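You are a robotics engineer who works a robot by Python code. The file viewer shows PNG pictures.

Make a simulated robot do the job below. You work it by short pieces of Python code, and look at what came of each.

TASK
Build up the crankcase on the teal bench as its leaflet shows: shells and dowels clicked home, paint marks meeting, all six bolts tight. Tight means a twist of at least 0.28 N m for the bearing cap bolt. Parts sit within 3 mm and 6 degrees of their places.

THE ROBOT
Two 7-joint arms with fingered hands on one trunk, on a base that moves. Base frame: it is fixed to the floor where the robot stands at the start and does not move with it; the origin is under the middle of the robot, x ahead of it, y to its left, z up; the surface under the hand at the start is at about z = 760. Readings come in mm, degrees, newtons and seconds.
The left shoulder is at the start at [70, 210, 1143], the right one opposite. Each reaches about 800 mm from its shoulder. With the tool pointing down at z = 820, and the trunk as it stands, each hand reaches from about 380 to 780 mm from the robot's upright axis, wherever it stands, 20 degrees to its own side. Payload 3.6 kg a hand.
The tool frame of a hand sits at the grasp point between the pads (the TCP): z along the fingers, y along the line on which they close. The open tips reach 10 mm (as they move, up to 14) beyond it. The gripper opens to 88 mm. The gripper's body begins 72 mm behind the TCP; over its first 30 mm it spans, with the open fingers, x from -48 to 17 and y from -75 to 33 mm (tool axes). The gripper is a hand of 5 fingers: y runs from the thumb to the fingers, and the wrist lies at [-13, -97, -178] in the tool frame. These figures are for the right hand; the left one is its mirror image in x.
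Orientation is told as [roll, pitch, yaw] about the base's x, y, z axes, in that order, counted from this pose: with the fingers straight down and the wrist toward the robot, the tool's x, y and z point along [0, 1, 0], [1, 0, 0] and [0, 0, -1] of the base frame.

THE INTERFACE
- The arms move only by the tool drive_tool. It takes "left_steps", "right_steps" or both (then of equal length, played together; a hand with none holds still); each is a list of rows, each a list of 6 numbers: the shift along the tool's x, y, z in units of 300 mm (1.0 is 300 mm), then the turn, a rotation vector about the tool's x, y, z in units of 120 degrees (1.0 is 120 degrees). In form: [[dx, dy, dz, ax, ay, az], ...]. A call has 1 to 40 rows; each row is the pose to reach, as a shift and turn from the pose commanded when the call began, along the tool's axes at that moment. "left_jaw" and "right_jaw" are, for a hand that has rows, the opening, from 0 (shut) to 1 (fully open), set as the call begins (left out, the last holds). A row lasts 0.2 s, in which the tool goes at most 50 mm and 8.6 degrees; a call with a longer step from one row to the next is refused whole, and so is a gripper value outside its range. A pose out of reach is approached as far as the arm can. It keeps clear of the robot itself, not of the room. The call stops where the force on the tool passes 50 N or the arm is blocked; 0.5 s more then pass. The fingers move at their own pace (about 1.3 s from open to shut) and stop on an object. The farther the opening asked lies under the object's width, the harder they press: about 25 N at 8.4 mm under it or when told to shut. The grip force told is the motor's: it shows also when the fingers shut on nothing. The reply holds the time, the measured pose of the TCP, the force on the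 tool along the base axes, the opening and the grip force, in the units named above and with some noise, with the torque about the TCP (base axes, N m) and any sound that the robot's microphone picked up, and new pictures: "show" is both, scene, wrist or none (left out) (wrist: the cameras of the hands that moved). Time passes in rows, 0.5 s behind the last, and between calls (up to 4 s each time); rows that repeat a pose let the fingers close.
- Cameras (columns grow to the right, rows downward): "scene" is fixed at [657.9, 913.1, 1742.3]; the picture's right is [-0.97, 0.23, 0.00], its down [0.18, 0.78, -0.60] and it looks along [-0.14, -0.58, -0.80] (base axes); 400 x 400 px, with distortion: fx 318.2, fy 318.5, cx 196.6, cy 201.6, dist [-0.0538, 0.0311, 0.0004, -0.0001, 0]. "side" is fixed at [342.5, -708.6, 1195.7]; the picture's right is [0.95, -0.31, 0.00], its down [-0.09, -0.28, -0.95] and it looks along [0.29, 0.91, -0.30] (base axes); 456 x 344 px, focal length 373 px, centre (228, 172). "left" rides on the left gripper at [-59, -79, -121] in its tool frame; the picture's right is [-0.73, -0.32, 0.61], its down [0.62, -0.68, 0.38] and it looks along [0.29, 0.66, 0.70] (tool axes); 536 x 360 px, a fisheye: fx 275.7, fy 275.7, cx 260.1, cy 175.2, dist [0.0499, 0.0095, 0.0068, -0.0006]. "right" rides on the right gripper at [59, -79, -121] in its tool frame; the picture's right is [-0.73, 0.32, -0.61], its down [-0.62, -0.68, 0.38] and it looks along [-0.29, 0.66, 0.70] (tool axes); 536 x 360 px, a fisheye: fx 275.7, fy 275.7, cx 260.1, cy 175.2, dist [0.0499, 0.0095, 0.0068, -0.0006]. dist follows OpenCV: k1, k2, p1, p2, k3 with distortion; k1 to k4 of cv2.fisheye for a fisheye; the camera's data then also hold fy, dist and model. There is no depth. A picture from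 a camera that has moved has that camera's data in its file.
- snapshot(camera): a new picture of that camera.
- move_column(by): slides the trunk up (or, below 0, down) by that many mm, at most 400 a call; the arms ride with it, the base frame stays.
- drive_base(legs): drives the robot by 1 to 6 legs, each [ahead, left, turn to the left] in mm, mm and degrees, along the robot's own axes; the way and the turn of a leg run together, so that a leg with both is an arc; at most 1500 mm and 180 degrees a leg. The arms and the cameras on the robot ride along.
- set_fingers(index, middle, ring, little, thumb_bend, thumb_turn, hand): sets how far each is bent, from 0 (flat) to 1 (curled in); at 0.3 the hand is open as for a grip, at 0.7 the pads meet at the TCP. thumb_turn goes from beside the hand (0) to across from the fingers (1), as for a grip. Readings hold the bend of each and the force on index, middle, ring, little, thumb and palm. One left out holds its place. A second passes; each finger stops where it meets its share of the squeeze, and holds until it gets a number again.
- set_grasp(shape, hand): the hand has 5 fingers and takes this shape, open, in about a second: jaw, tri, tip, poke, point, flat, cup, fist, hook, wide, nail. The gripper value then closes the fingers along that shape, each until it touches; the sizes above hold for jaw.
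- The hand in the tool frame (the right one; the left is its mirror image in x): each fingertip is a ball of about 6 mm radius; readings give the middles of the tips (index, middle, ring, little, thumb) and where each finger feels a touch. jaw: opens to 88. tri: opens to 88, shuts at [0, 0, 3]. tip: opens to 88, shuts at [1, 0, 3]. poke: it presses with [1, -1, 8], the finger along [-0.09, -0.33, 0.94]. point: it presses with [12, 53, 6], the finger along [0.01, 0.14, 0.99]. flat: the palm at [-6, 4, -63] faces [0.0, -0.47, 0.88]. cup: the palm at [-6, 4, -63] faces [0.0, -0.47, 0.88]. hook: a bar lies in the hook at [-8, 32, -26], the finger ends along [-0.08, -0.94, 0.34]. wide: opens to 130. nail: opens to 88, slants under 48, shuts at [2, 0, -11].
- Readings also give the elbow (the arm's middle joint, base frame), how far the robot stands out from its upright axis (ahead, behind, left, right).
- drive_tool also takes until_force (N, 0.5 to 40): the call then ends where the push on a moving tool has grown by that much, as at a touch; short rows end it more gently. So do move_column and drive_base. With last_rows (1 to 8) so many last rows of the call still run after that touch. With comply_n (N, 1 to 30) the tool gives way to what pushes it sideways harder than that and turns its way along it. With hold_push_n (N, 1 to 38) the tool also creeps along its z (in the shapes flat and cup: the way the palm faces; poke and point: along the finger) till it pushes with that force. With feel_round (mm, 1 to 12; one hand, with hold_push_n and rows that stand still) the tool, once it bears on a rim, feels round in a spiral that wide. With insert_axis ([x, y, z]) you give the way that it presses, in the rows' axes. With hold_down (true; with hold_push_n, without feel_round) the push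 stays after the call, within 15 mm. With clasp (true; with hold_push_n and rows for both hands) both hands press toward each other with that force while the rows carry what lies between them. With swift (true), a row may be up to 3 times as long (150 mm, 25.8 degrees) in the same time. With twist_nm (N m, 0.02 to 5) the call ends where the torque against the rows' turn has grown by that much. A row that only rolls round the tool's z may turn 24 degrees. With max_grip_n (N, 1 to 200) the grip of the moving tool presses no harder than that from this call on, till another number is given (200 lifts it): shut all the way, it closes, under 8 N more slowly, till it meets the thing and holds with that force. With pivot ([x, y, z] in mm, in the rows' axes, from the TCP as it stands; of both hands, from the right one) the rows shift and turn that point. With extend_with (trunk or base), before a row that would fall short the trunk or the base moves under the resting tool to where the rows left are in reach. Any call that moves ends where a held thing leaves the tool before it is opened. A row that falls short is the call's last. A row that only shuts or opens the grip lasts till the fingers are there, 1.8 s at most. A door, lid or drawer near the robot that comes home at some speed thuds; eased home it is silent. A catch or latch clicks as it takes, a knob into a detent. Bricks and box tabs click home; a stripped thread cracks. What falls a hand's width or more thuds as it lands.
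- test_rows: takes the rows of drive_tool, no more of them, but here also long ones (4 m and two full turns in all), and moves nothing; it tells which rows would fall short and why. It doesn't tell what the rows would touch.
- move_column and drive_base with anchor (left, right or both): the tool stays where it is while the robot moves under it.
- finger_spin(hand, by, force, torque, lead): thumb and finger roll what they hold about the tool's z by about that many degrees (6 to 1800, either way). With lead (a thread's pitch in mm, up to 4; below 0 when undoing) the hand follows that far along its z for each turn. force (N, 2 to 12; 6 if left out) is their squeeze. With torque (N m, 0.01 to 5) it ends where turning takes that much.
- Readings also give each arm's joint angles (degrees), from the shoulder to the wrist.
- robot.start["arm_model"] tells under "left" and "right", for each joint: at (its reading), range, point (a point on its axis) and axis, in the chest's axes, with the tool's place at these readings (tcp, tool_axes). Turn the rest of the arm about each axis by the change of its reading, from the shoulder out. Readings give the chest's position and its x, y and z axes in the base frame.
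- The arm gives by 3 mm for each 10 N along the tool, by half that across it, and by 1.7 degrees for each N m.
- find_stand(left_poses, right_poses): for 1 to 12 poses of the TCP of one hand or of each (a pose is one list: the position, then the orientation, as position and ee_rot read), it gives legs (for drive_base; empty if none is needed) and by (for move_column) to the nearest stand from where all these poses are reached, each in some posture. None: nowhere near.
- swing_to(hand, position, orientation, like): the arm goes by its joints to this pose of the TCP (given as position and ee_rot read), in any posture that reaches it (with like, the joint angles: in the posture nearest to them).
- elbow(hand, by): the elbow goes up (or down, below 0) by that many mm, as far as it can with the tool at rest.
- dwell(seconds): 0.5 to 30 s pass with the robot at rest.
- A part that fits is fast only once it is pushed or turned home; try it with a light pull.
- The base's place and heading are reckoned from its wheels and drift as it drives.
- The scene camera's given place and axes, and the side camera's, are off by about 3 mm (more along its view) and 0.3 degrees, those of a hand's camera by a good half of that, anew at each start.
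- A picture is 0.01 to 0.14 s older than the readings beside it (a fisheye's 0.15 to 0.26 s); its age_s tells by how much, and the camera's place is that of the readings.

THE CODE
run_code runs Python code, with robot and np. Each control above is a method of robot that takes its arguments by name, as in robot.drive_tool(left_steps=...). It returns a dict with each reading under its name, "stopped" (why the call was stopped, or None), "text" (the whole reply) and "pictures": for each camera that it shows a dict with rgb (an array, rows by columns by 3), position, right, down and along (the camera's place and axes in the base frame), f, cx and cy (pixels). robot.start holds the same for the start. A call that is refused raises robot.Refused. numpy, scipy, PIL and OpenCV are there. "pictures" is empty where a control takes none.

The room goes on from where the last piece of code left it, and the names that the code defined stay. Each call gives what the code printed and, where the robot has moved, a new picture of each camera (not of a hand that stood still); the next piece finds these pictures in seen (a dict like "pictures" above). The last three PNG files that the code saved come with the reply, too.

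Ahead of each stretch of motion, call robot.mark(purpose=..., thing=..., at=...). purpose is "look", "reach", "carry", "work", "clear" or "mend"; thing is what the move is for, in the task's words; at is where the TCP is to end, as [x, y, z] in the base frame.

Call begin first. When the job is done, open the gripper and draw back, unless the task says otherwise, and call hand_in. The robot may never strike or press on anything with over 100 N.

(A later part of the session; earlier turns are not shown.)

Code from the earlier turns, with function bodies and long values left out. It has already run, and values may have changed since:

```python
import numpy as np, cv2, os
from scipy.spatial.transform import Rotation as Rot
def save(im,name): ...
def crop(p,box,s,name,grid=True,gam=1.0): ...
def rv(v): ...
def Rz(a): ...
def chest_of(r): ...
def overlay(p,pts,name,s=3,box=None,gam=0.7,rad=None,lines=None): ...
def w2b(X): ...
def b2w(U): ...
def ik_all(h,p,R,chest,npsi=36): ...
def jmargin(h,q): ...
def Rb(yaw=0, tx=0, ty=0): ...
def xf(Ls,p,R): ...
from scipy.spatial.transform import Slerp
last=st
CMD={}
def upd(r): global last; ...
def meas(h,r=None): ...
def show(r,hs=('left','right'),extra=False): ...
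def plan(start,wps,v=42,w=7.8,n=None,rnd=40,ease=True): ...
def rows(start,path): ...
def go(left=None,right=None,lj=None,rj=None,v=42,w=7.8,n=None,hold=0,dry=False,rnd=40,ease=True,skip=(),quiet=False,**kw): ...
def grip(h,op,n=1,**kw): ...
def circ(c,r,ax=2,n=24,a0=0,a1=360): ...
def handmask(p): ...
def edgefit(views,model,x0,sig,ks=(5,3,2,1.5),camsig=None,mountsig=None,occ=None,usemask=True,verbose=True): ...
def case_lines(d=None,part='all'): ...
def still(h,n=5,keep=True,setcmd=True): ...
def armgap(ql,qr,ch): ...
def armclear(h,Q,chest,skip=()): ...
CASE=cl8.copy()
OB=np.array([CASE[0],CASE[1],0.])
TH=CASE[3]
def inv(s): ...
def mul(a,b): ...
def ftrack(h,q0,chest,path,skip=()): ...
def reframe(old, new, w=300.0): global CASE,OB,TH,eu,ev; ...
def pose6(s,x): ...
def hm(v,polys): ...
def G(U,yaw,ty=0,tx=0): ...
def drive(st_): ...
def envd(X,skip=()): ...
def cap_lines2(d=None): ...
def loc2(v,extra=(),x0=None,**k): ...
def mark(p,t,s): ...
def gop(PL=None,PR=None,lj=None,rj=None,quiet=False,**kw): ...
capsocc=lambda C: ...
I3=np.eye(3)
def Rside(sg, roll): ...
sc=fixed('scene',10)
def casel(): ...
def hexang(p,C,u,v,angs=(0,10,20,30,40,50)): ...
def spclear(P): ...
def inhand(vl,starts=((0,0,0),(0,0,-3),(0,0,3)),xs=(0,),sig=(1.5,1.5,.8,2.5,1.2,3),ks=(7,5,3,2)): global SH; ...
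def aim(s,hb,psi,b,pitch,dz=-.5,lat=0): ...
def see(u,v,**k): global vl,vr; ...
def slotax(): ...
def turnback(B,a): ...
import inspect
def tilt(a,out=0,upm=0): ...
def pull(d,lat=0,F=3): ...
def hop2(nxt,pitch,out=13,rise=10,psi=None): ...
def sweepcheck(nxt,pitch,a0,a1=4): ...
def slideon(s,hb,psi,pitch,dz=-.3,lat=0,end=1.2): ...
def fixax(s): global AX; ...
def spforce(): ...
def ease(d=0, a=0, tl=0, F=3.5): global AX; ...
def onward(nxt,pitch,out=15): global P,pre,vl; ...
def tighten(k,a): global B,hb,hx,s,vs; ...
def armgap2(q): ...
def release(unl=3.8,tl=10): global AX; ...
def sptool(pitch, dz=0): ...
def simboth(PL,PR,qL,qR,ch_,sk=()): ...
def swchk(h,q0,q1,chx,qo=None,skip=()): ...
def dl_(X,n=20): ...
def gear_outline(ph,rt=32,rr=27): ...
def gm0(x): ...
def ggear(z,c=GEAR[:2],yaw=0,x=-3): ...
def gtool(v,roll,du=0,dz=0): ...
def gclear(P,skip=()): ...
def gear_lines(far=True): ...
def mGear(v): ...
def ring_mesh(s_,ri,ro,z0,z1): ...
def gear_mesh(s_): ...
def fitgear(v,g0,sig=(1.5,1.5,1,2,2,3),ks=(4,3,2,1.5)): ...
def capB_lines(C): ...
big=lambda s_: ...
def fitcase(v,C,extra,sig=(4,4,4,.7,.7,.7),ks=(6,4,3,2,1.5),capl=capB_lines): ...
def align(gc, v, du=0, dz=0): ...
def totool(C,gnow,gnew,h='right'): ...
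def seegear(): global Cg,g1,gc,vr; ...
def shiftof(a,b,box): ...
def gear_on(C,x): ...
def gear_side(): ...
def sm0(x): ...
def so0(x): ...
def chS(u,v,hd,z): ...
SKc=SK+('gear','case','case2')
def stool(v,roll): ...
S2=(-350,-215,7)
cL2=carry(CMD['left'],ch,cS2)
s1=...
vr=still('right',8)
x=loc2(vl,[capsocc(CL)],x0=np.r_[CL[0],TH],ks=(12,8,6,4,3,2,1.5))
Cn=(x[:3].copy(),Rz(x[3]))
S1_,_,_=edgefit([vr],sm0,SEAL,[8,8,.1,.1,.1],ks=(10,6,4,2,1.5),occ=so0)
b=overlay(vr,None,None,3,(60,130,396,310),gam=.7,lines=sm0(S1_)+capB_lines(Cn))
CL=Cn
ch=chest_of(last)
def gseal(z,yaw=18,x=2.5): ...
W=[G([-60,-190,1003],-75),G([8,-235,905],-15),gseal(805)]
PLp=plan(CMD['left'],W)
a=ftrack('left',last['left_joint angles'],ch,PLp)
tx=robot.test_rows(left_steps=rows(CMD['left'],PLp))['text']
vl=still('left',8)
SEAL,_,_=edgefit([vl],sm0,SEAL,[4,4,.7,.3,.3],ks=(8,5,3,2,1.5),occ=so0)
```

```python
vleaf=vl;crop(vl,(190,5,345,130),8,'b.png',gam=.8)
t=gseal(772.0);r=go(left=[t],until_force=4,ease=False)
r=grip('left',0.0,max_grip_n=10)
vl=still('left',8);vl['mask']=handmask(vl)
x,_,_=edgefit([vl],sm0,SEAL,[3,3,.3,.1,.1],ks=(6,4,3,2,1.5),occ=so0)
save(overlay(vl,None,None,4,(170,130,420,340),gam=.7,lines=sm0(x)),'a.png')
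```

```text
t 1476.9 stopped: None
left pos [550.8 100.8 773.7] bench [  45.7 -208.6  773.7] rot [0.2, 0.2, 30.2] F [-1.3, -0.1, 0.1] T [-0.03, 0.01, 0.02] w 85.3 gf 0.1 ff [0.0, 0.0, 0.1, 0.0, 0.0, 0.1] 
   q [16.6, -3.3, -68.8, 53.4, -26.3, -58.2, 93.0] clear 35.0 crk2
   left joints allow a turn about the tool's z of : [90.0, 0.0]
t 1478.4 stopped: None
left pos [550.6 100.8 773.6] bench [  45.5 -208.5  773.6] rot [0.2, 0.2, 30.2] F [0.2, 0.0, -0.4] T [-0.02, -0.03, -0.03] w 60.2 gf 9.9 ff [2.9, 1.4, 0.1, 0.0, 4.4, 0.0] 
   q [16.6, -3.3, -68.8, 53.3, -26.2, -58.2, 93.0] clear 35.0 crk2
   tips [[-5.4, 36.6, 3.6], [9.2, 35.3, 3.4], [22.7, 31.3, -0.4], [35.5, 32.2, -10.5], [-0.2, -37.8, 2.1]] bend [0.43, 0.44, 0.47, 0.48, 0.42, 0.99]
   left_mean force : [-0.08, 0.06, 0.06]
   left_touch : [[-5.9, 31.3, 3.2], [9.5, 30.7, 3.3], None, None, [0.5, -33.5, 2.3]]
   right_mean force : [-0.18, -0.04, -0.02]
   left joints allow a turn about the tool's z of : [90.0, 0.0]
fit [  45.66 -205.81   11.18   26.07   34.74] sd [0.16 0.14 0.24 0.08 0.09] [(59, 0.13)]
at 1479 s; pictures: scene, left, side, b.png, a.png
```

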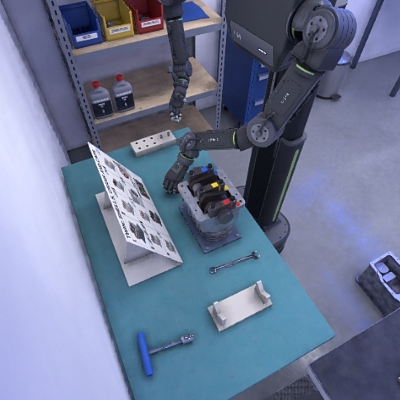

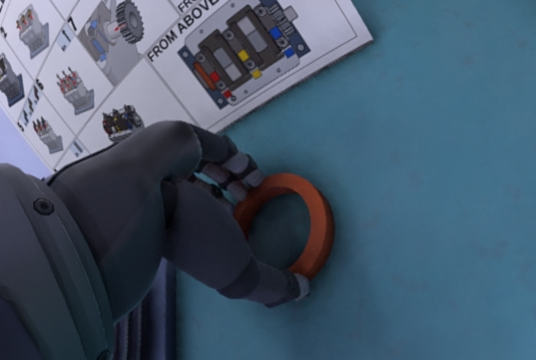

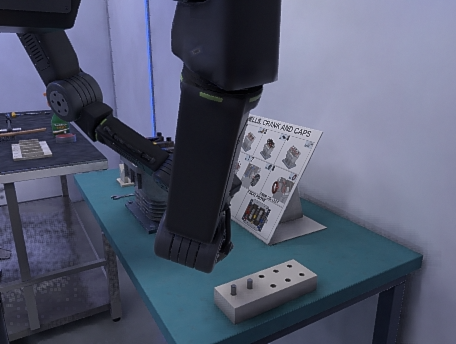

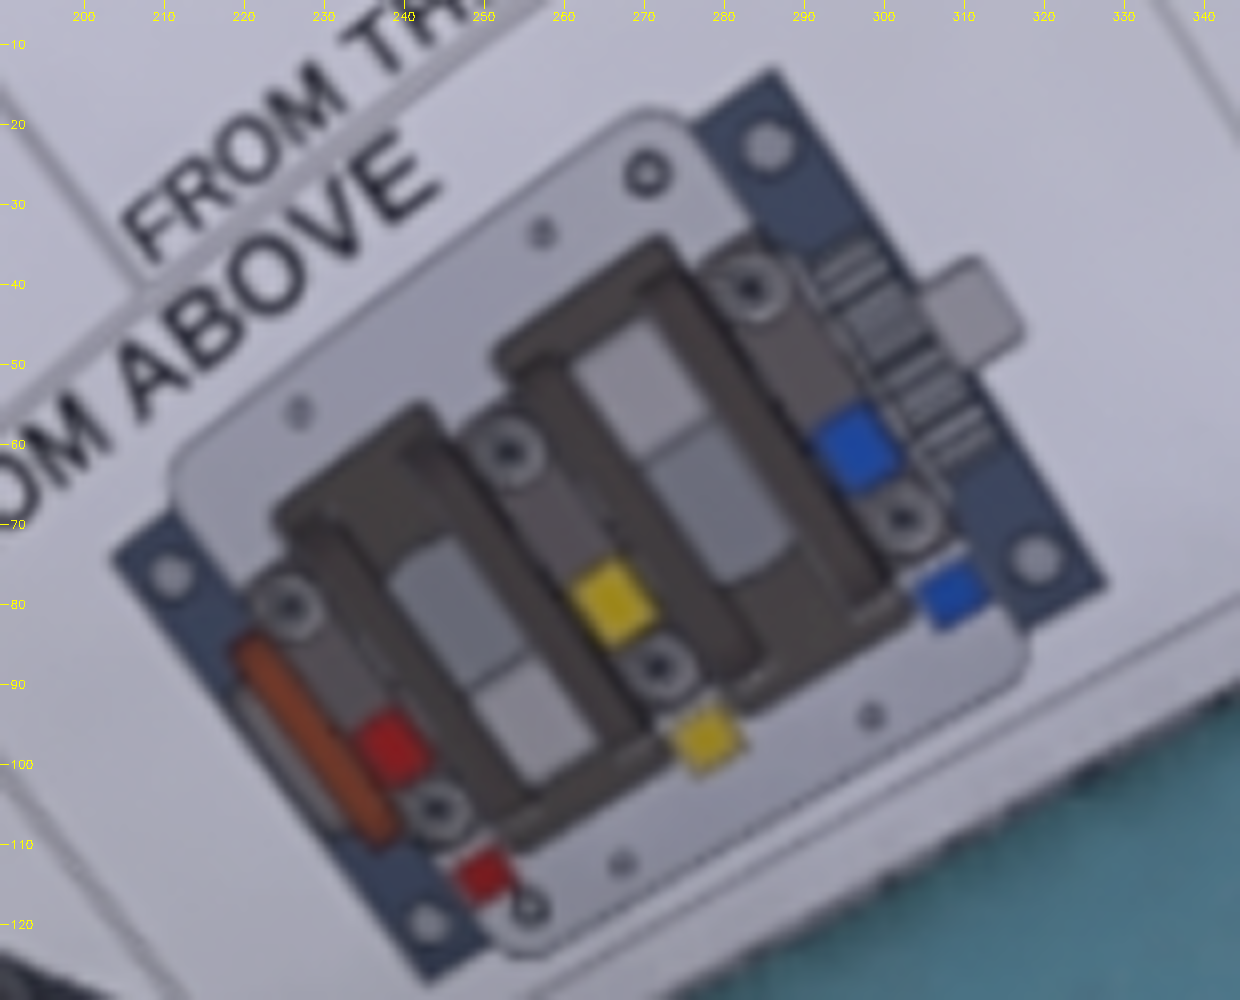

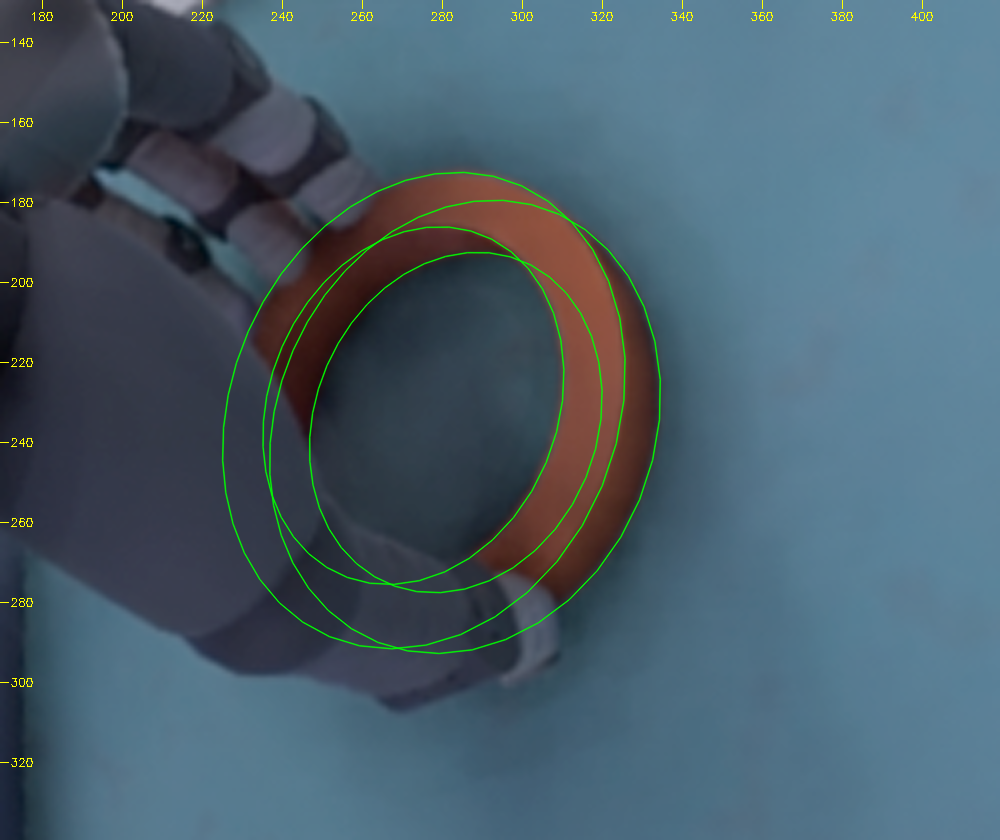

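```python
print(last['left_finger forces'],last['left_touch'],last['left_fingertips'])
STH=11.4;spose=(b2w([x[0],x[1],760.7+STH]),vl['fused'][1]@I3);spose=(spose[0],Rb(18));ST=mul(inv(vl['fused']),spose);print(ST[0].round(1))
ch=chest_of(last);qL=np.array(last['left_joint angles']);c1=CMD['left']
def stool(v,roll,du=0,dz=0):
    R=Rside(-1,roll);return (CL[0]+CL[1]@[du,v,dz]-R@ST[0],R)
def sclear(P,skip=()):
    g=(1e9,'');X0=np.vstack([circ([0,0,z],35.5,2,16) for z in (0,STH)])
    for t in P:
        s_=mul(t,ST);D=envd(X0@s_[1].T+s_[0],skip);D.pop('bench');k=min(D,key=lambda k:D[k].min());g=min(g,(round(D[k].min()),k))
    return g
for roll in (20,35,50,65):
    t=stool(140,roll);Q=ik_all('left',*stool(97,roll),ch,72);m=jmargin('left',Q);c=armclear('left',Q,ch,SKc);i=np.argsort(-np.minimum(m,c/2))[:3];print(roll,[(Q[k].round().tolist(),round(m[k]),round(c[k])) for k in i])
    Rm=Slerp([0,1],Rot.from_matrix([c1[1],t[1]]))
    W=[(b2w([45,-215,870]),c1[1]),(b2w([40,-200,1000]),Rm(.15).as_matrix()),(b2w([20,-90,1060]),Rm(.4).as_matrix()),(b2w([0,100,1050]),Rm(.75).as_matrix()),(b2w([0,165,990]),Rm(.95).as_matrix()),t]
    Pg=plan(c1,W,rnd=50);a=ftrack('left',qL,ch,Pg);print('   ',{k:v for k,v in a.items() if k!='Q'},sclear(Pg));print(a['Q'][::4].round())
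```

```text
[5.6, 3.1, 0.5, 0.0, 9.3, 0.1] [[-5.8, 31.4, 3.3], [8.9, 31.1, 3.2], [18.9, 27.1, 1.5], None, [0.0, -32.3, 3.0]] [[-5.4, 36.6, 3.6], [9.2, 35.3, 3.4], [22.8, 29.2, 0.0], [36.3, 31.1, -10.7], [0.2, -38.2, 2.5]]
[ 1.5 -0.   0.6]
20 [([16.0, 50.0, -63.0, 52.0, -1.0, 65.0, 143.0], 16, 90), ([19.0, 50.0, -70.0, 52.0, 4.0, 65.0, 140.0], 16, 90), ([13.0, 48.0, -56.0, 52.0, -7.0, 65.0, 145.0], 16, 90)]
    {'q': array([  9.,  37., -17.,  37., 135., -81., -23.]), 'jm': 0, 'c': 40, 'hc': 40, 'err': np.float64(1.5), 'n': 18} (24, 'crk2')
[[ 16.  -1. -68.  61. -24. -63.  90.]
 [  3.   3. -48. 105. -21. -81.  62.]
 [-10.  14. -12. 132.  24. -79.  45.]
 [-14.  23.  21. 106.  81. -77.  19.]
 [  5.  36.  -7.  43. 127. -81. -18.]]
35 [([36.0, 56.0, -99.0, 59.0, 17.0, 58.0, 148.0], 23, 108), ([40.0, 55.0, -106.0, 59.0, 23.0, 59.0, 145.0], 22, 108), ([31.0, 56.0, -91.0, 59.0, 11.0, 57.0, 151.0], 21, 108)]
    {'q': array([  5.,  33.,   0.,  47., 111., -81.,  -0.]), 'jm': 0, 'c': 25, 'hc': 40, 'err': np.float64(48.4), 'n': 18} (24, 'crk2')
[[ 16.  -1. -68.  61. -24. -63.  90.]
 [  1.  -1. -44. 105. -23. -81.  58.]
 [ -3.  25. -21. 131.  27. -81.  63.]
 [-13.  27.  18. 108.  77. -80.  33.]
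 [  2.  34.   3.  52. 110. -81.   3.]]
50 [([7.0, 50.0, -38.0, 63.0, 138.0, -59.0, 13.0], 22, 122), ([9.0, 52.0, -45.0, 63.0, 143.0, -57.0, 10.0], 21, 122), ([4.0, 48.0, -32.0, 63.0, 132.0, -61.0, 15.0], 20, 122)]
    {'q': array([  4.,  35.,  -1.,  52., 104., -81.,  18.]), 'jm': 0, 'c': 26, 'hc': 40, 'err': np.float64(152.2), 'n': 18} (24, 'crk2')
[[ 16.  -1. -68.  61. -24. -63.  90.]
 [ -2.  -5. -40. 104. -26. -81.  54.]
 [ -6. -22.   5. 133.   2. -81.  20.]
 [-11.  34.  13. 107.  77. -81.  47.]
 [  3.  36.   0.  56. 103. -81.  20.]]
65 [([16.0, 54.0, -52.0, 65.0, 138.0, -59.0, 29.0], 22, 134), ([16.0, 54.0, -52.0, 65.0, -42.0, 59.0, -151.0], 21, 134), ([19.0, 56.0, -59.0, 65.0, 143.0, -57.0, 27.0], 21, 134)]
    {'q': array([  7.,  40., -10.,  54., 104., -81.,  34.]), 'jm': 0, 'c': 28, 'hc': 40, 'err': np.float64(239.6), 'n': 19} (24, 'crk2')
[[ 16.  -1. -68.  61. -24. -62.  90.]
 [ -2.  -7. -40. 102. -27. -81.  54.]
 [ -5. -23.   0. 131. -12. -81.  19.]
 [ -7.  42.   1. 112.  72. -81.  64.]
 [  3.  44.  -7.  64. 104. -81.  39.]]
at 1479 s; pictures: none, as the robot has not moved
```

```python
ev_=Rz(TH)[:,1]
def sealpath(roll,b1,b2,b3,f1,f2,f3,u2=30):
    t=stool(142,roll);Rm=Slerp([0,1],Rot.from_matrix([c1[1],t[1]]));O=lambda f,b:rv(-b*ev_)@Rm(f).as_matrix()
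    W=[(b2w([48,-212,850]),O(0,0)),(b2w([60,-195,990]),O(f1,b1)),(b2w([u2+30,-80,1055]),O(f2,b2)),(b2w([u2,100,1045]),O(f3,b3)),(b2w([8,165,985]),O(.97,b3*.3)),t]
    return plan(c1,W,rnd=50)
res=[]
for roll in (50,65):
    for b1,b2,b3 in ((25,35,25),(35,45,30),(20,25,15)):
        for f1,f2,f3 in ((.15,.45,.8),(.3,.6,.85)):
            Pg=sealpath(roll,b1,b2,b3,f1,f2,f3);a=ftrack('left',qL,ch,Pg);res.append((a['jm'],Pg));print(roll,b1,b2,b3,f1,{k:v for k,v in a.items() if k!='Q'},sclear(Pg),round(np.abs(np.diff(a['Q'],axis=0)).max()))
```

```text
50 25 35 25 0.15 {'q': array([  40.,   56., -103.,   52.,    8.,   62.,  169.]), 'jm': 3, 'c': 39, 'hc': 35, 'err': np.float64(0.8), 'n': 20} (20, 'heads') 21
50 25 35 25 0.3 {'q': array([  43.,   55., -108.,   52.,   12.,   62.,  167.]), 'jm': 5, 'c': 39, 'hc': 30, 'err': np.float64(0.8), 'n': 19} (19, 'heads') 21
50 35 45 30 0.15 {'q': array([ 35.,  56., -92.,  52.,   0.,  62., 172.]), 'jm': 0, 'c': 39, 'hc': 34, 'err': np.float64(0.9), 'n': 21} (21, 'heads') 19
50 35 45 30 0.3 {'q': array([ 35.,  56., -92.,  52.,   0.,  62., 172.]), 'jm': 0, 'c': 39, 'hc': 28, 'err': np.float64(0.7), 'n': 21} (20, 'heads') 17
50 20 25 15 0.15 {'q': array([ 15.,  52., -49.,  52., 147., -65.,   6.]), 'jm': 5, 'c': 39, 'hc': 35, 'err': np.float64(0.8), 'n': 19} (21, 'heads') 56
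50 20 25 15 0.3 {'q': array([ 14.,  51., -46.,  52., 145., -66.,   7.]), 'jm': 9, 'c': 39, 'hc': 32, 'err': np.float64(0.6), 'n': 19} (22, 'heads') 42
65 25 35 25 0.15 {'q': array([ 23.,  55., -62.,  53., 146., -65.,  22.]), 'jm': 5, 'c': 39, 'hc': 34, 'err': np.float64(0.4), 'n': 20} (20, 'heads') 75
65 25 35 25 0.3 {'q': array([ 20.,  54., -55.,  53., 141., -67.,  24.]), 'jm': 8, 'c': 39, 'hc': 31, 'err': np.float64(0.6), 'n': 20} (23, 'heads') 61
65 35 45 30 0.15 {'q': array([  62.,   48., -147.,   53.,   32.,   65.,  172.]), 'jm': 0, 'c': 39, 'hc': 34, 'err': np.float64(5.1), 'n': 22} (21, 'heads') 22
65 35 45 30 0.3 {'q': array([  62.,   48., -147.,   53.,   32.,   65.,  172.]), 'jm': 0, 'c': 39, 'hc': 30, 'err': np.float64(5.1), 'n': 21} (19, 'heads') 22
65 20 25 15 0.15 {'q': array([ 13.,  49., -37.,  53., 127., -71.,  29.]), 'jm': 3, 'c': 39, 'hc': 35, 'err': np.float64(1.0), 'n': 20} (23, 'heads') 25
65 20 25 15 0.3 {'q': array([ 12.,  48., -33.,  53., 124., -72.,  29.]), 'jm': 7, 'c': 39, 'hc': 30, 'err': np.float64(0.6), 'n': 19} (21, 'heads') 23
at 1479 s; pictures: none, as the robot has not moved
```

```python
def sealpath(roll,b1,b2,b3,f1,f2,f3,u2=30):
    t=stool(138,roll);Rm=Slerp([0,1],Rot.from_matrix([c1[1],t[1]]));O=lambda f,b:rv(-b*ev_)@Rm(f).as_matrix()
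    W=[(b2w([48,-214,850]),O(0,0)),(b2w([60,-200,995]),O(f1,b1)),(b2w([u2+30,-85,1065]),O(f2,b2)),(b2w([u2,105,1052]),O(f3,b3)),(b2w([8,165,985]),O(.97,b3*.3)),t]
    return plan(c1,W,v=40,w=7,rnd=50)
for roll,b in ((65,(20,25,15)),(65,(22,27,15)),(70,(22,27,17)),(60,(20,24,13))):
    Pg=sealpath(roll,*b,.3,.6,.85);a=ftrack('left',qL,ch,Pg);print(roll,b,{k:v for k,v in a.items() if k!='Q'},sclear(Pg),round(np.abs(np.diff(a['Q'],axis=0)).max()),robot.test_rows(left_steps=rows(c1,Pg))['text'][:40])
    b_=ftrack('left',a['Q'][-1],ch,plan(Pg[-1],[stool(97,roll)]),SKc);print('    ',b_['q'],b_['jm'])
```

```text
65 (20, 25, 15) {'q': array([ 11.,  48., -31.,  54., 122., -72.,  30.]), 'jm': 7, 'c': 39, 'hc': 35, 'err': np.float64(1.0), 'n': 20} (22, 'crk2') 22 every row is in reach
left fingertips at
     [  6.  48. -31.  65. 120. -66.  36.] 11
65 (22, 27, 15) {'q': array([ 12.,  49., -36.,  54., 126., -71.,  29.]), 'jm': 7, 'c': 39, 'hc': 36, 'err': np.float64(0.7), 'n': 21} (22, 'crk2') 24 every row is in reach
left fingertips at
     [  8.  50. -36.  65. 124. -64.  34.] 13
70 (22, 27, 17) {'q': array([ 12.,  48., -32.,  54., 119., -74.,  36.]), 'jm': 7, 'c': 39, 'hc': 36, 'err': np.float64(0.8), 'n': 21} (22, 'crk2') 20 every row is in reach
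left fingertips at
     [  8.  48. -31.  64. 117. -68.  42.] 9
60 (20, 24, 13) {'q': array([ 11.,  49., -34.,  54., 127., -70.,  24.]), 'jm': 8, 'c': 39, 'hc': 35, 'err': np.float64(0.6), 'n': 20} (22, 'crk2') 24 every row is in reach
left fingertips at
     [  6.  49. -34.  65. 126. -62.  29.] 14
at 1479 s; pictures: scene, side
```

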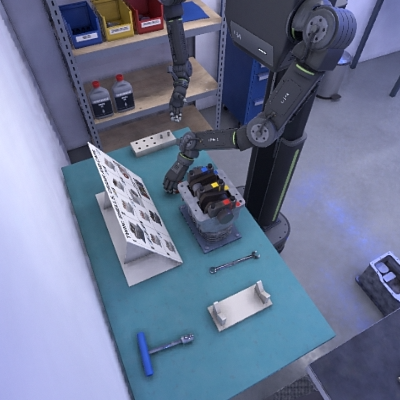

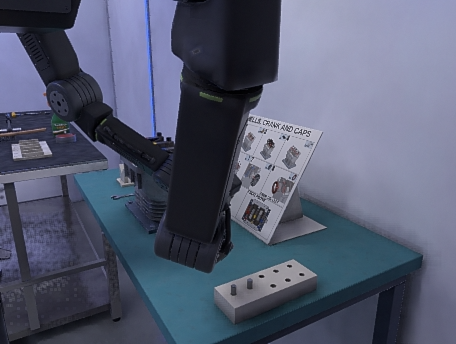

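```python
roll=60;Pg=sealpath(60,20,24,13,.3,.6,.85)
mark('carry','seal',Pg[-1]);r=gop(PL=Pg)
vl=still('left',8)
crop(vl,(170,100,460,360),4,'a.png',gam=.7);
```

```text
t 1483.4 stopped: None
left pos [429.1 432.5 929.9] bench [ -2.  141.5 929.9] rot [-90.3, 59.8, 12.2] F [-0.5, 0.0, -0.5] T [0.01, 0.03, 0.01] w 56.9 gf 10.1 ff [5.5, 3.4, 0.6, 0.0, 9.1, 0.0] 
   q [10.4, 49.8, -35.5, 55.6, 129.7, -68.4, 23.1] clear 59.0 crk2
   left_touch : [[-5.3, 32.4, 3.1], [9.1, 31.5, 3.4], [20.7, 27.5, 2.6], None, [-0.5, -33.5, 1.7]]
   left joints allow a turn about the tool's z of : [40.0, -40.0]
at 1484 s; pictures: scene, left, side, a.png
```

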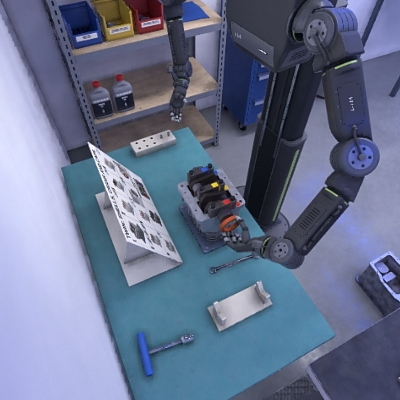

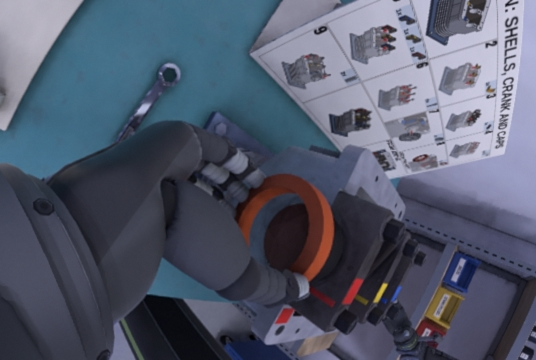

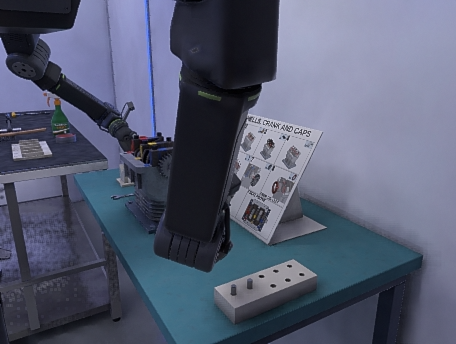

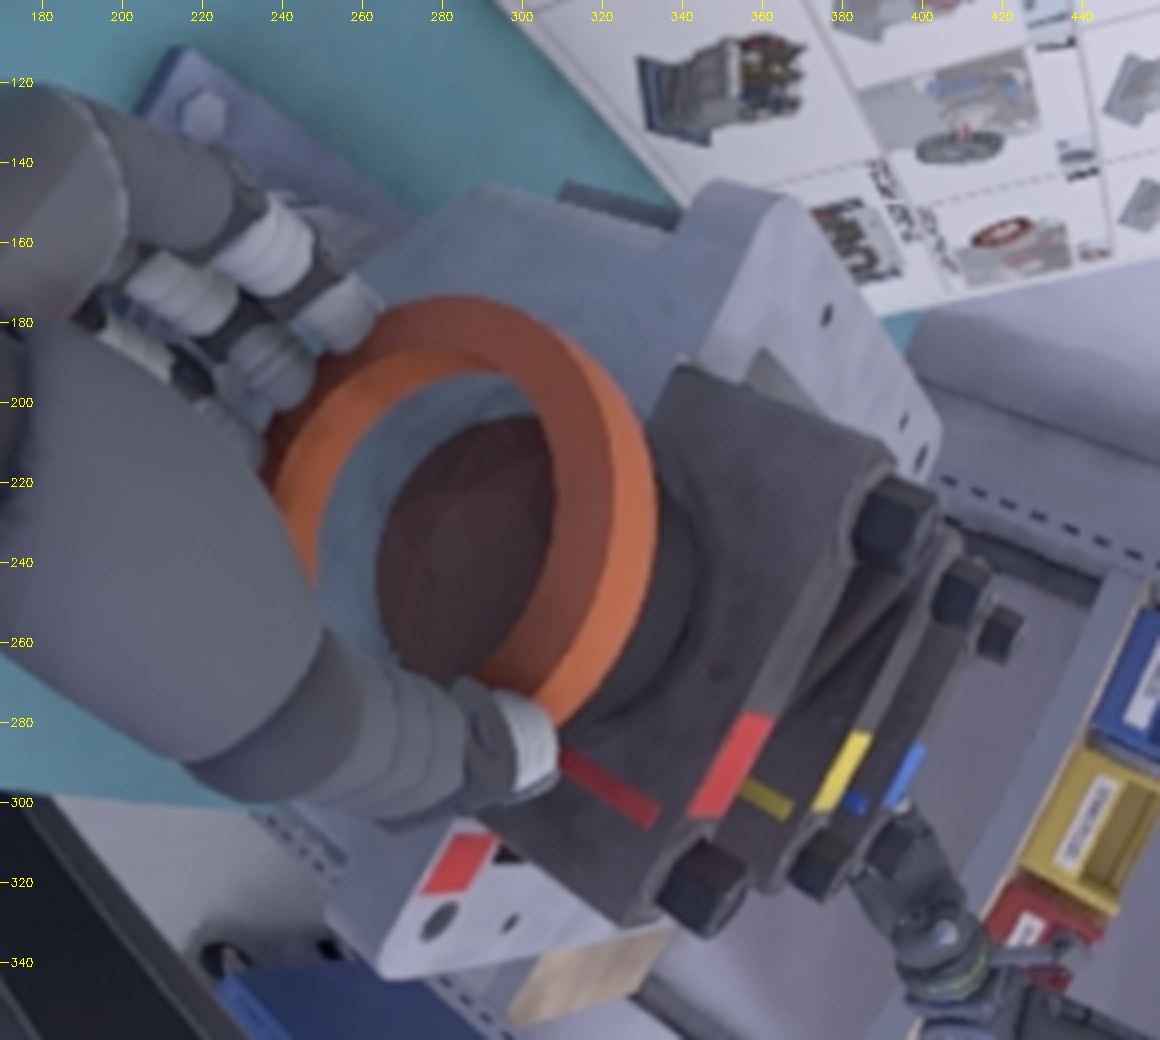

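```python
RI,RO=26.05,34.8
def seal_lines(): return [circ([0,0,z],r_,2,40) for z in (0,STH) for r_ in (RI,RO)]
def seal_mesh(s_): return ring_mesh(s_,RI+.5,RO-.6,.3,STH-.3)
def mSeal(v): hm(v,[[(0,100),(200,112),(250,145),(268,178),(252,200),(238,222),(254,255),(290,266),(313,280),(312,300),(270,312),(215,300),(150,360),(0,360)]])
def capR_lines(C): return xf(xf(cap_lines2(),np.array([0,75,.5]),I3),*C)
FLG=[circ([0,107.6,0],24.8,1,40),circ([0,86.9,0],24.8,1,40)]
def seeseal(C,ks=(5,3,2,1.5),sig=(1.5,1.5,1.5,3,3,0)):
    global vl,s1,Cs,sc,ST
    mSeal(vl);s0=mul(vl['fused'],ST)
    x,_,_=edgefit([vl],lambda x:xf(seal_lines(),*pose6(s0,x)),np.zeros(6),sig,ks=ks,occ=lambda x:seal_mesh(pose6(s0,x)));s1=pose6(s0,x);ST=mul(inv(vl['fused']),s1)
    Cs=fitcase(vl,C,[ring_mesh(s1,RI-.8,RO+.8,0,STH)],ks=ks,sig=(3,3,3,.5,.5,.5),capl=lambda C:capR_lines(C)+xf(FLG,*C))
    sc=mul(inv(Cs),s1);print('seal in case',sc[0].round(2),sc[1][:,2].round(3))
    save(overlay(vl,None,None,5,(220,140,440,350),gam=.6,lines=xf(seal_lines(),*s1)+capR_lines(Cs)+xf(FLG,*Cs)),'a.png')
seeseal(CL)
```

```text
fit [ 0.73  0.27  0.66  0.68 -2.37  0.  ] sd [0.23 0.5  0.82 0.54 0.56 0.  ] [(61, 0.2)]
fit [-1.17  3.47 -0.71  0.44  0.03  0.04] sd [0.36 0.44 0.52 0.34 0.18 0.26] [(168, 0.37)]
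seal in case [  0.2  134.44  -0.97] [ 0.028 -0.999  0.039]
at 1484 s; pictures: a.png
```

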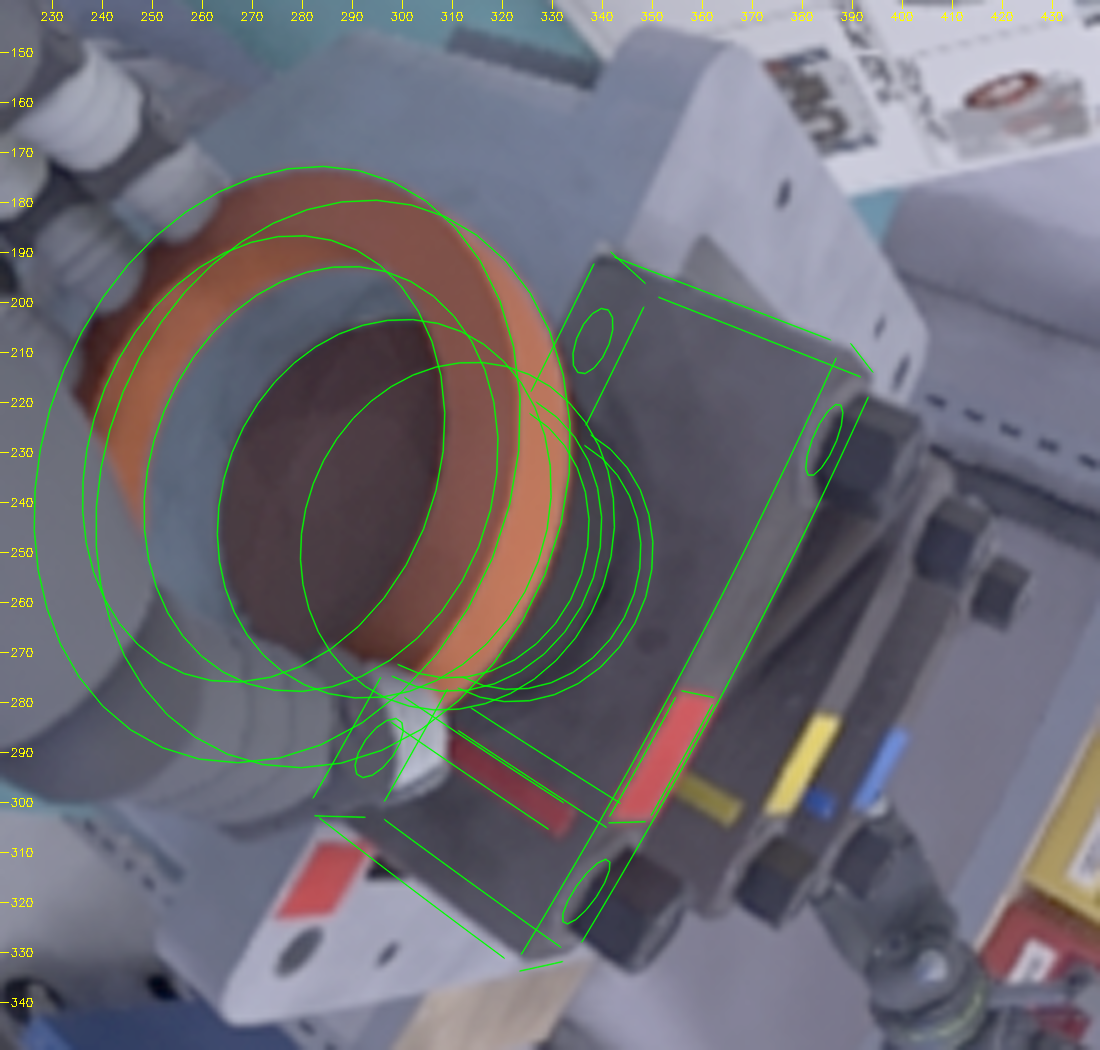

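```python
t=totool(Cs,sc,align(sc,122),'left');mark('carry','seal',t)
go(left=[t],ease=False,v=10)
vl=still('left',8);seeseal((Cs[0],Rz(TH+.2)),ks=(4,3,2,1.5),sig=(1,1,1,1.5,1.5,0))
```

```text
t 1485.7 stopped: None
left pos [431.3 421.2 931.9] bench [ -2.3 130.  931.9] rot [-86.1, 59.5, 14.5] F [0.7, -1.5, -0.6] T [-0.02, 0.01, 0.0] w 56.9 gf 10.0 ff [5.5, 3.4, 0.7, 0.0, 9.2, 0.1] 
   q [9.1, 51.1, -36.1, 61.0, 127.9, -64.7, 25.1] clear 45.0 crk2
   left_touch : [[-4.0, 32.2, 3.6], [8.5, 30.7, 3.1], [20.2, 27.3, 2.5], None, [-0.6, -32.9, 1.4]]
   left joints allow a turn about the tool's z of : [50.0, -40.0]
fit [ 0.    0.08 -0.02 -0.35 -0.02  0.  ] sd [0.21 0.42 0.65 0.49 0.54 0.  ] [(62, 0.18)]
fit [ 0.7  -0.79 -0.57  0.75 -0.34  0.32] sd [0.3  0.38 0.43 0.28 0.15 0.22] [(177, 0.46)]
seal in case [ -0.53 122.98   0.25] [ 0.003 -1.     0.004]
at 1486 s; pictures: scene, left, side, a.png
```

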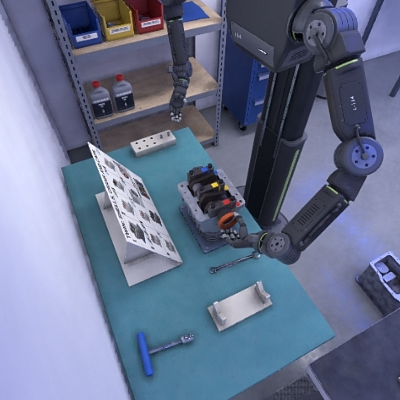

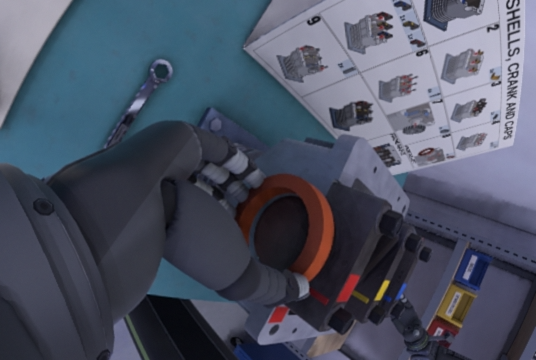

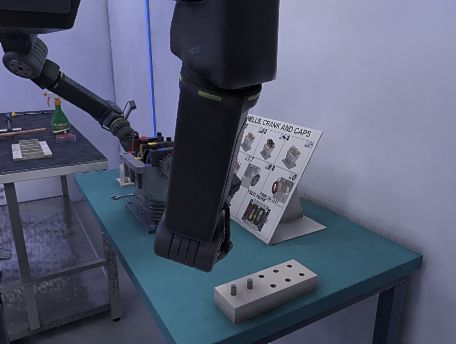

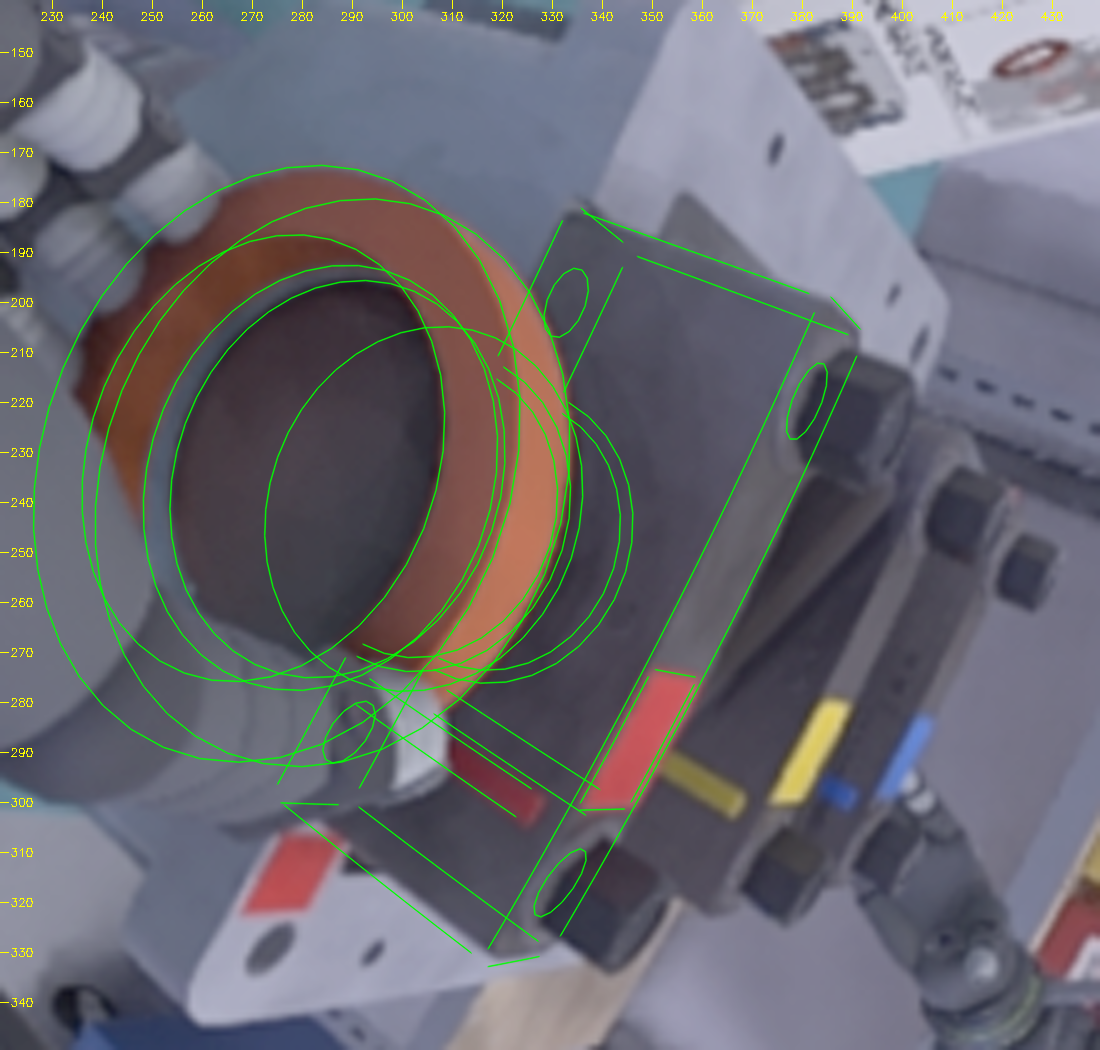

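```python
c=CMD['left'];ax=-Cs[1][:,1];d=Cs[1]@[.4,0,-.1]
P=[(c[0]+d+k*ax,c[1]) for k in (2,5,9,13,17,20,22.5,24.5,26.5,28.5,30)]
mark('work','seal',(c[0]+d+26*ax,c[1]))
r=gop(PL=P,until_force=5);print((CMD['left'][0]-c[0])@Cs[1],r.get('sound'))
vl=still('left',8);seeseal((Cs[0],Rz(TH+.2)),ks=(4,3,2,1.5),sig=(1,1,1.5,2,2,0));print(last['left_mean force'])
```

```text
t 1489.2 stopped: stopped in row 11 (left hand): the force on the tool changed by as much as was asked; the commanded pose now lies on the row's line, as far along as the tool got
left pos [436.4 395.  930.2] bench [ -2.9 103.3 930.2] rot [-86.1, 59.5, 14.4] F [0.2, 2.1, -1.4] T [-0.03, -0.02, -0.02] w 56.9 gf 9.5 ff [6.2, 3.7, 0.8, 0.0, 9.2, 0.1] 
   q [6.9, 51.1, -36.3, 67.0, 126.6, -60.1, 28.1] clear 18.0 crk2
   left_touch : [[-4.3, 32.1, 2.5], [8.9, 30.3, 2.7], [21.7, 26.9, 3.7], None, [1.0, -33.0, 2.0]]
   left joints allow a turn about the tool's z of : [50.0, -50.0]
   stopped in row 11 (left hand) : the force on the tool changed by as much as was asked; the commanded pose now lies on the row's line, as far along as the tool got
[ -1.29448231 -26.43186307  -1.00278987] None
fit [ 0.21  0.3   0.04  0.87 -1.19  0.  ] sd [0.26 0.55 1.   0.87 0.92 0.  ] [(44, 0.24)]
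fit [-1.39 -1.67 -0.43  0.63 -0.86 -0.1 ] sd [0.28 0.38 0.39 0.27 0.14 0.2 ] [(139, 0.29)]
seal in case [-0.46 98.23 -0.43] [ 0.021 -0.999  0.026]
[0.0, 2.25, -1.7]
at 1490 s; pictures: scene, left, side, a.png
```

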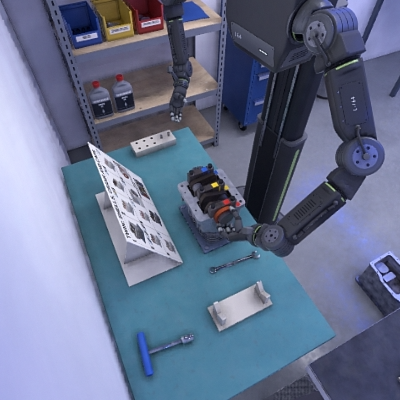

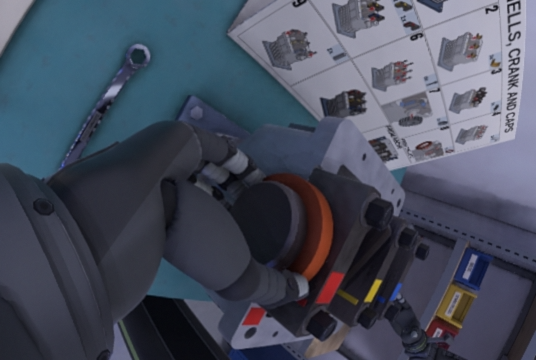

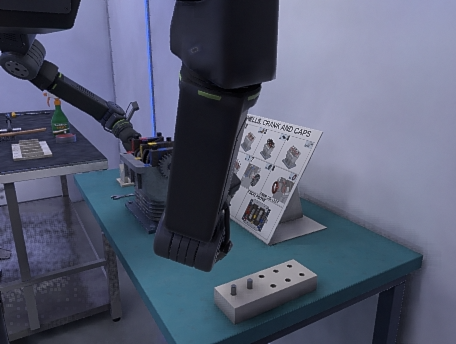

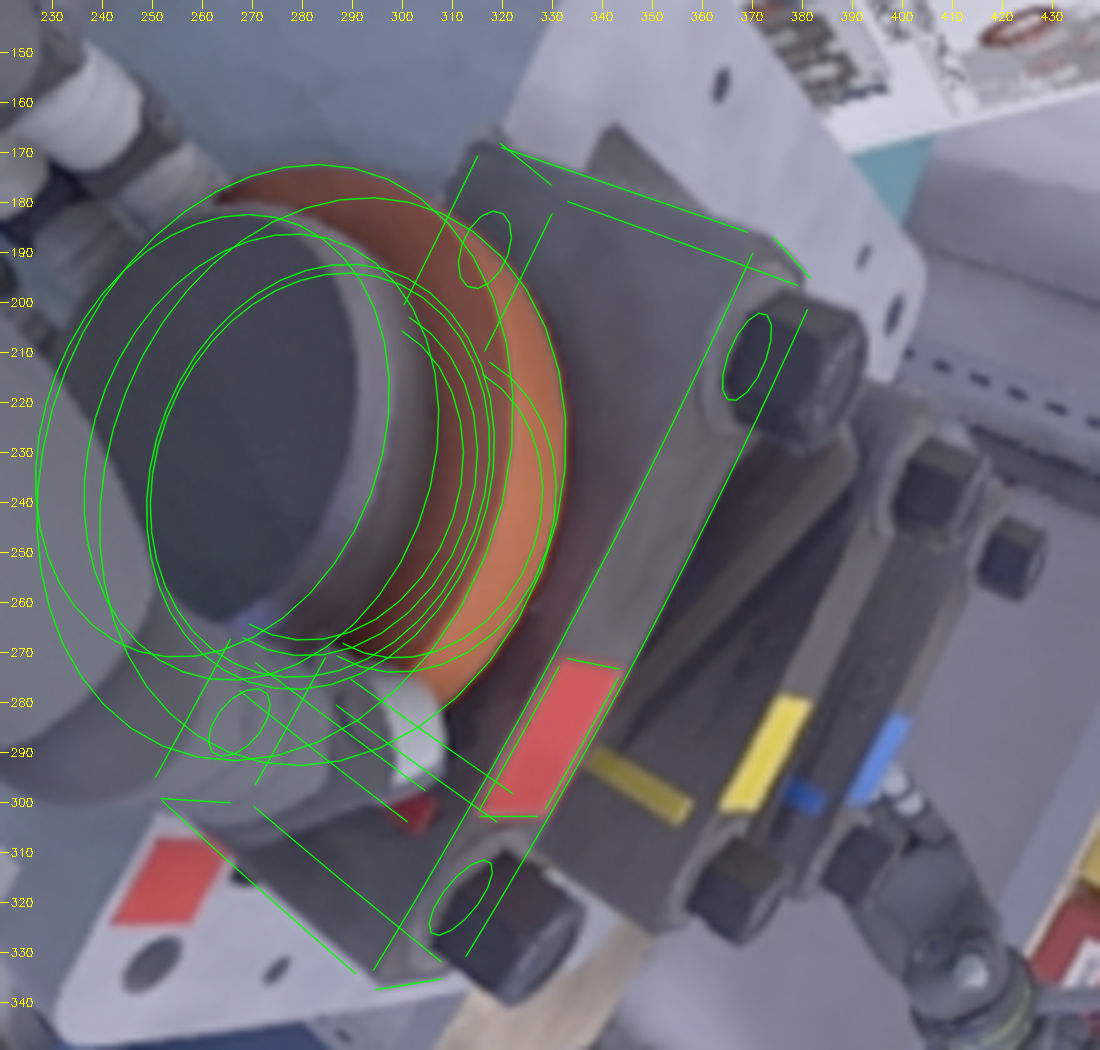

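```python
p0=np.array(last['left_position']);r=upd(robot.drive_tool(left_steps=[[0]*6]*5,hold_push_n=8));CMD['left']=meas('left')
print((np.array(r['left_force'])@Cs[1]).round(2),((np.array(r['left_position'])-p0)@Cs[1]).round(1),r.get('sound'),r['left_finger forces'],r['left_touch'])
vl=still('left',8);seeseal((Cs[0],Rz(TH+.2)),ks=(4,3,2,1.5),sig=(1,1,1.5,2,2,0));print(last['left_mean force'])
```

```text
[ 0.64  6.61 -0.58] [ 1.  -1.4  0.4] None [5.7, 3.6, 1.3, 0.1, 9.3, 0.0] [[-4.6, 32.7, 3.1], [8.9, 30.1, 3.4], [20.8, 26.8, 2.0], None, [1.6, -32.6, 2.3]]
fit [ 0.14  0.2   0.08  0.3  -0.23  0.  ] sd [0.28 0.56 0.98 0.8  0.89 0.  ] [(42, 0.18)]
fit [ 0.57  0.1   0.08  0.84 -0.74  0.27] sd [0.16 0.31 0.18 0.1  0.12 0.13] [(186, 0.36)]
seal in case [-0.11 97.1  -0.78] [ 0.015 -0.999  0.035]
[-1.48, 6.89, -0.75]
at 1491 s; pictures: scene, side, a.png
```

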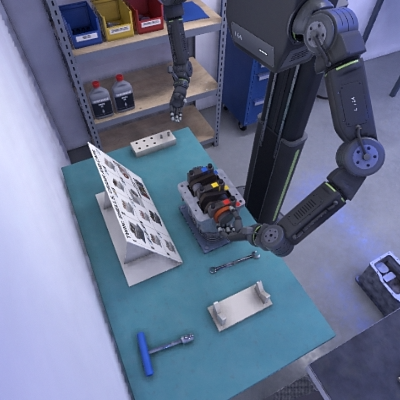

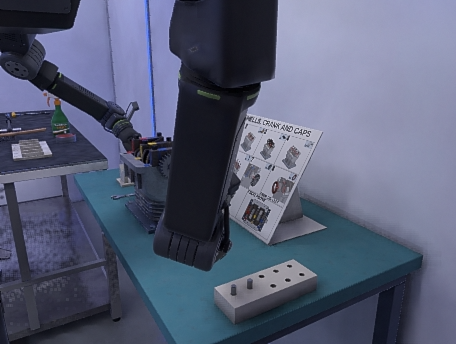

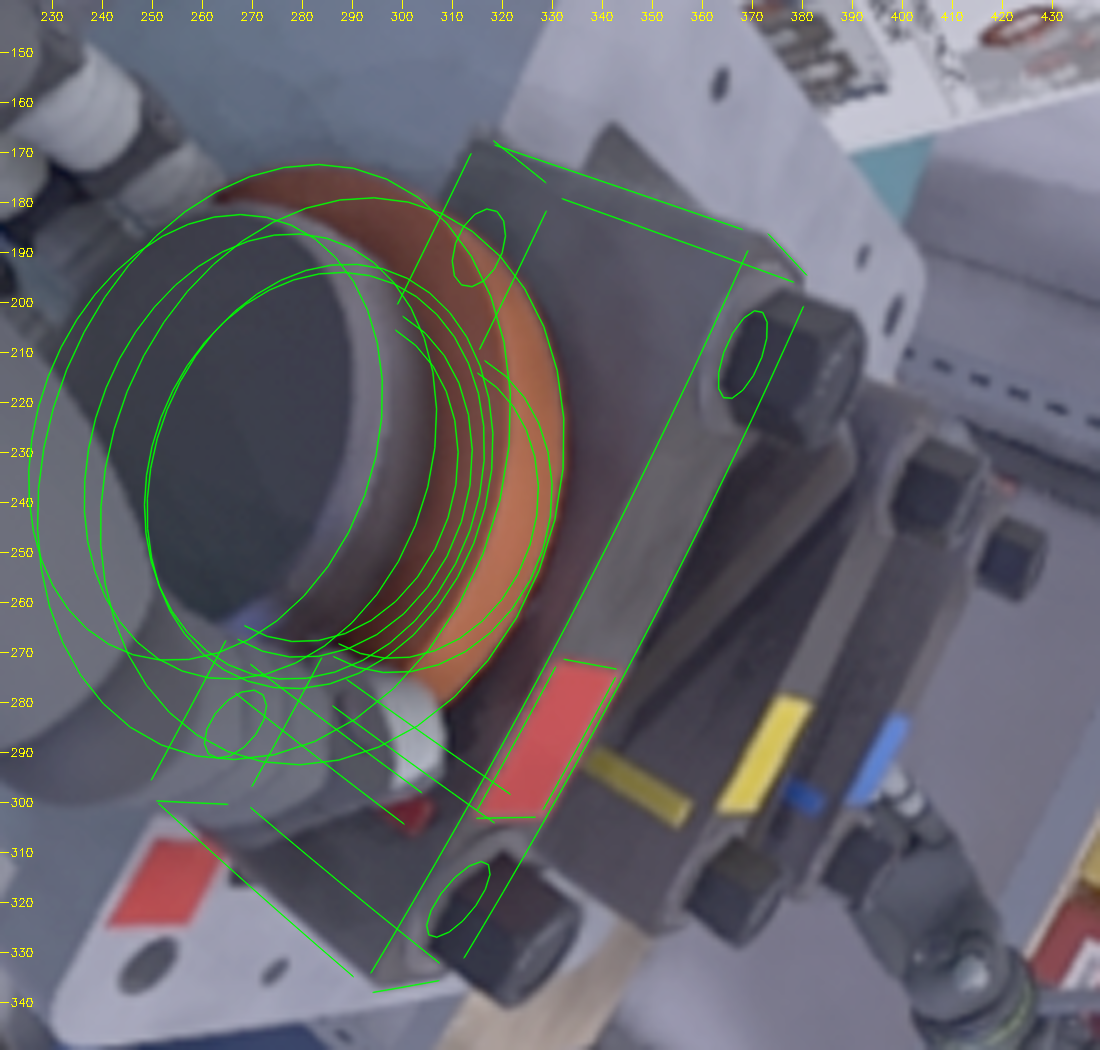

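```python
c=CMD['left'];t=(c[0]-2.4*ax,c[1]);mark('clear','seal',(c[0]-60*ax,c[1]))
r=upd(robot.drive_tool(left_steps=rows(c,[t,t])));CMD['left']=t;print((np.array(r['left_force'])@Cs[1]).round(2))
c=CMD['left'];P=[c,c]+[(c[0]-k*ax,c[1]) for k in (3,12,28,45,56)]
r=gop(PL=P,lj=1.0,max_grip_n=200)
vl=still('left',8)
crop(vl,(220,140,440,350),5,'a.png',gam=.6);
```

```text
[0.48 5.24 0.62]
t 1495.8 stopped: None
left pos [425.2 446.6 931.5] bench [ -2.8 156.1 931.5] rot [-86.1, 59.4, 14.4] F [-0.6, -0.1, 0.2] T [0.01, -0.02, -0.04] w 86.2 gf 0.2 ff [0.0, 0.0, 0.0, 0.0, 0.1, 0.0] 
   q [11.5, 50.0, -34.5, 53.7, 127.1, -70.3, 22.4] clear 73.0 crk2
   left joints allow a turn about the tool's z of : [40.0, -30.0]
at 1496 s; pictures: scene, left, side, a.png
```

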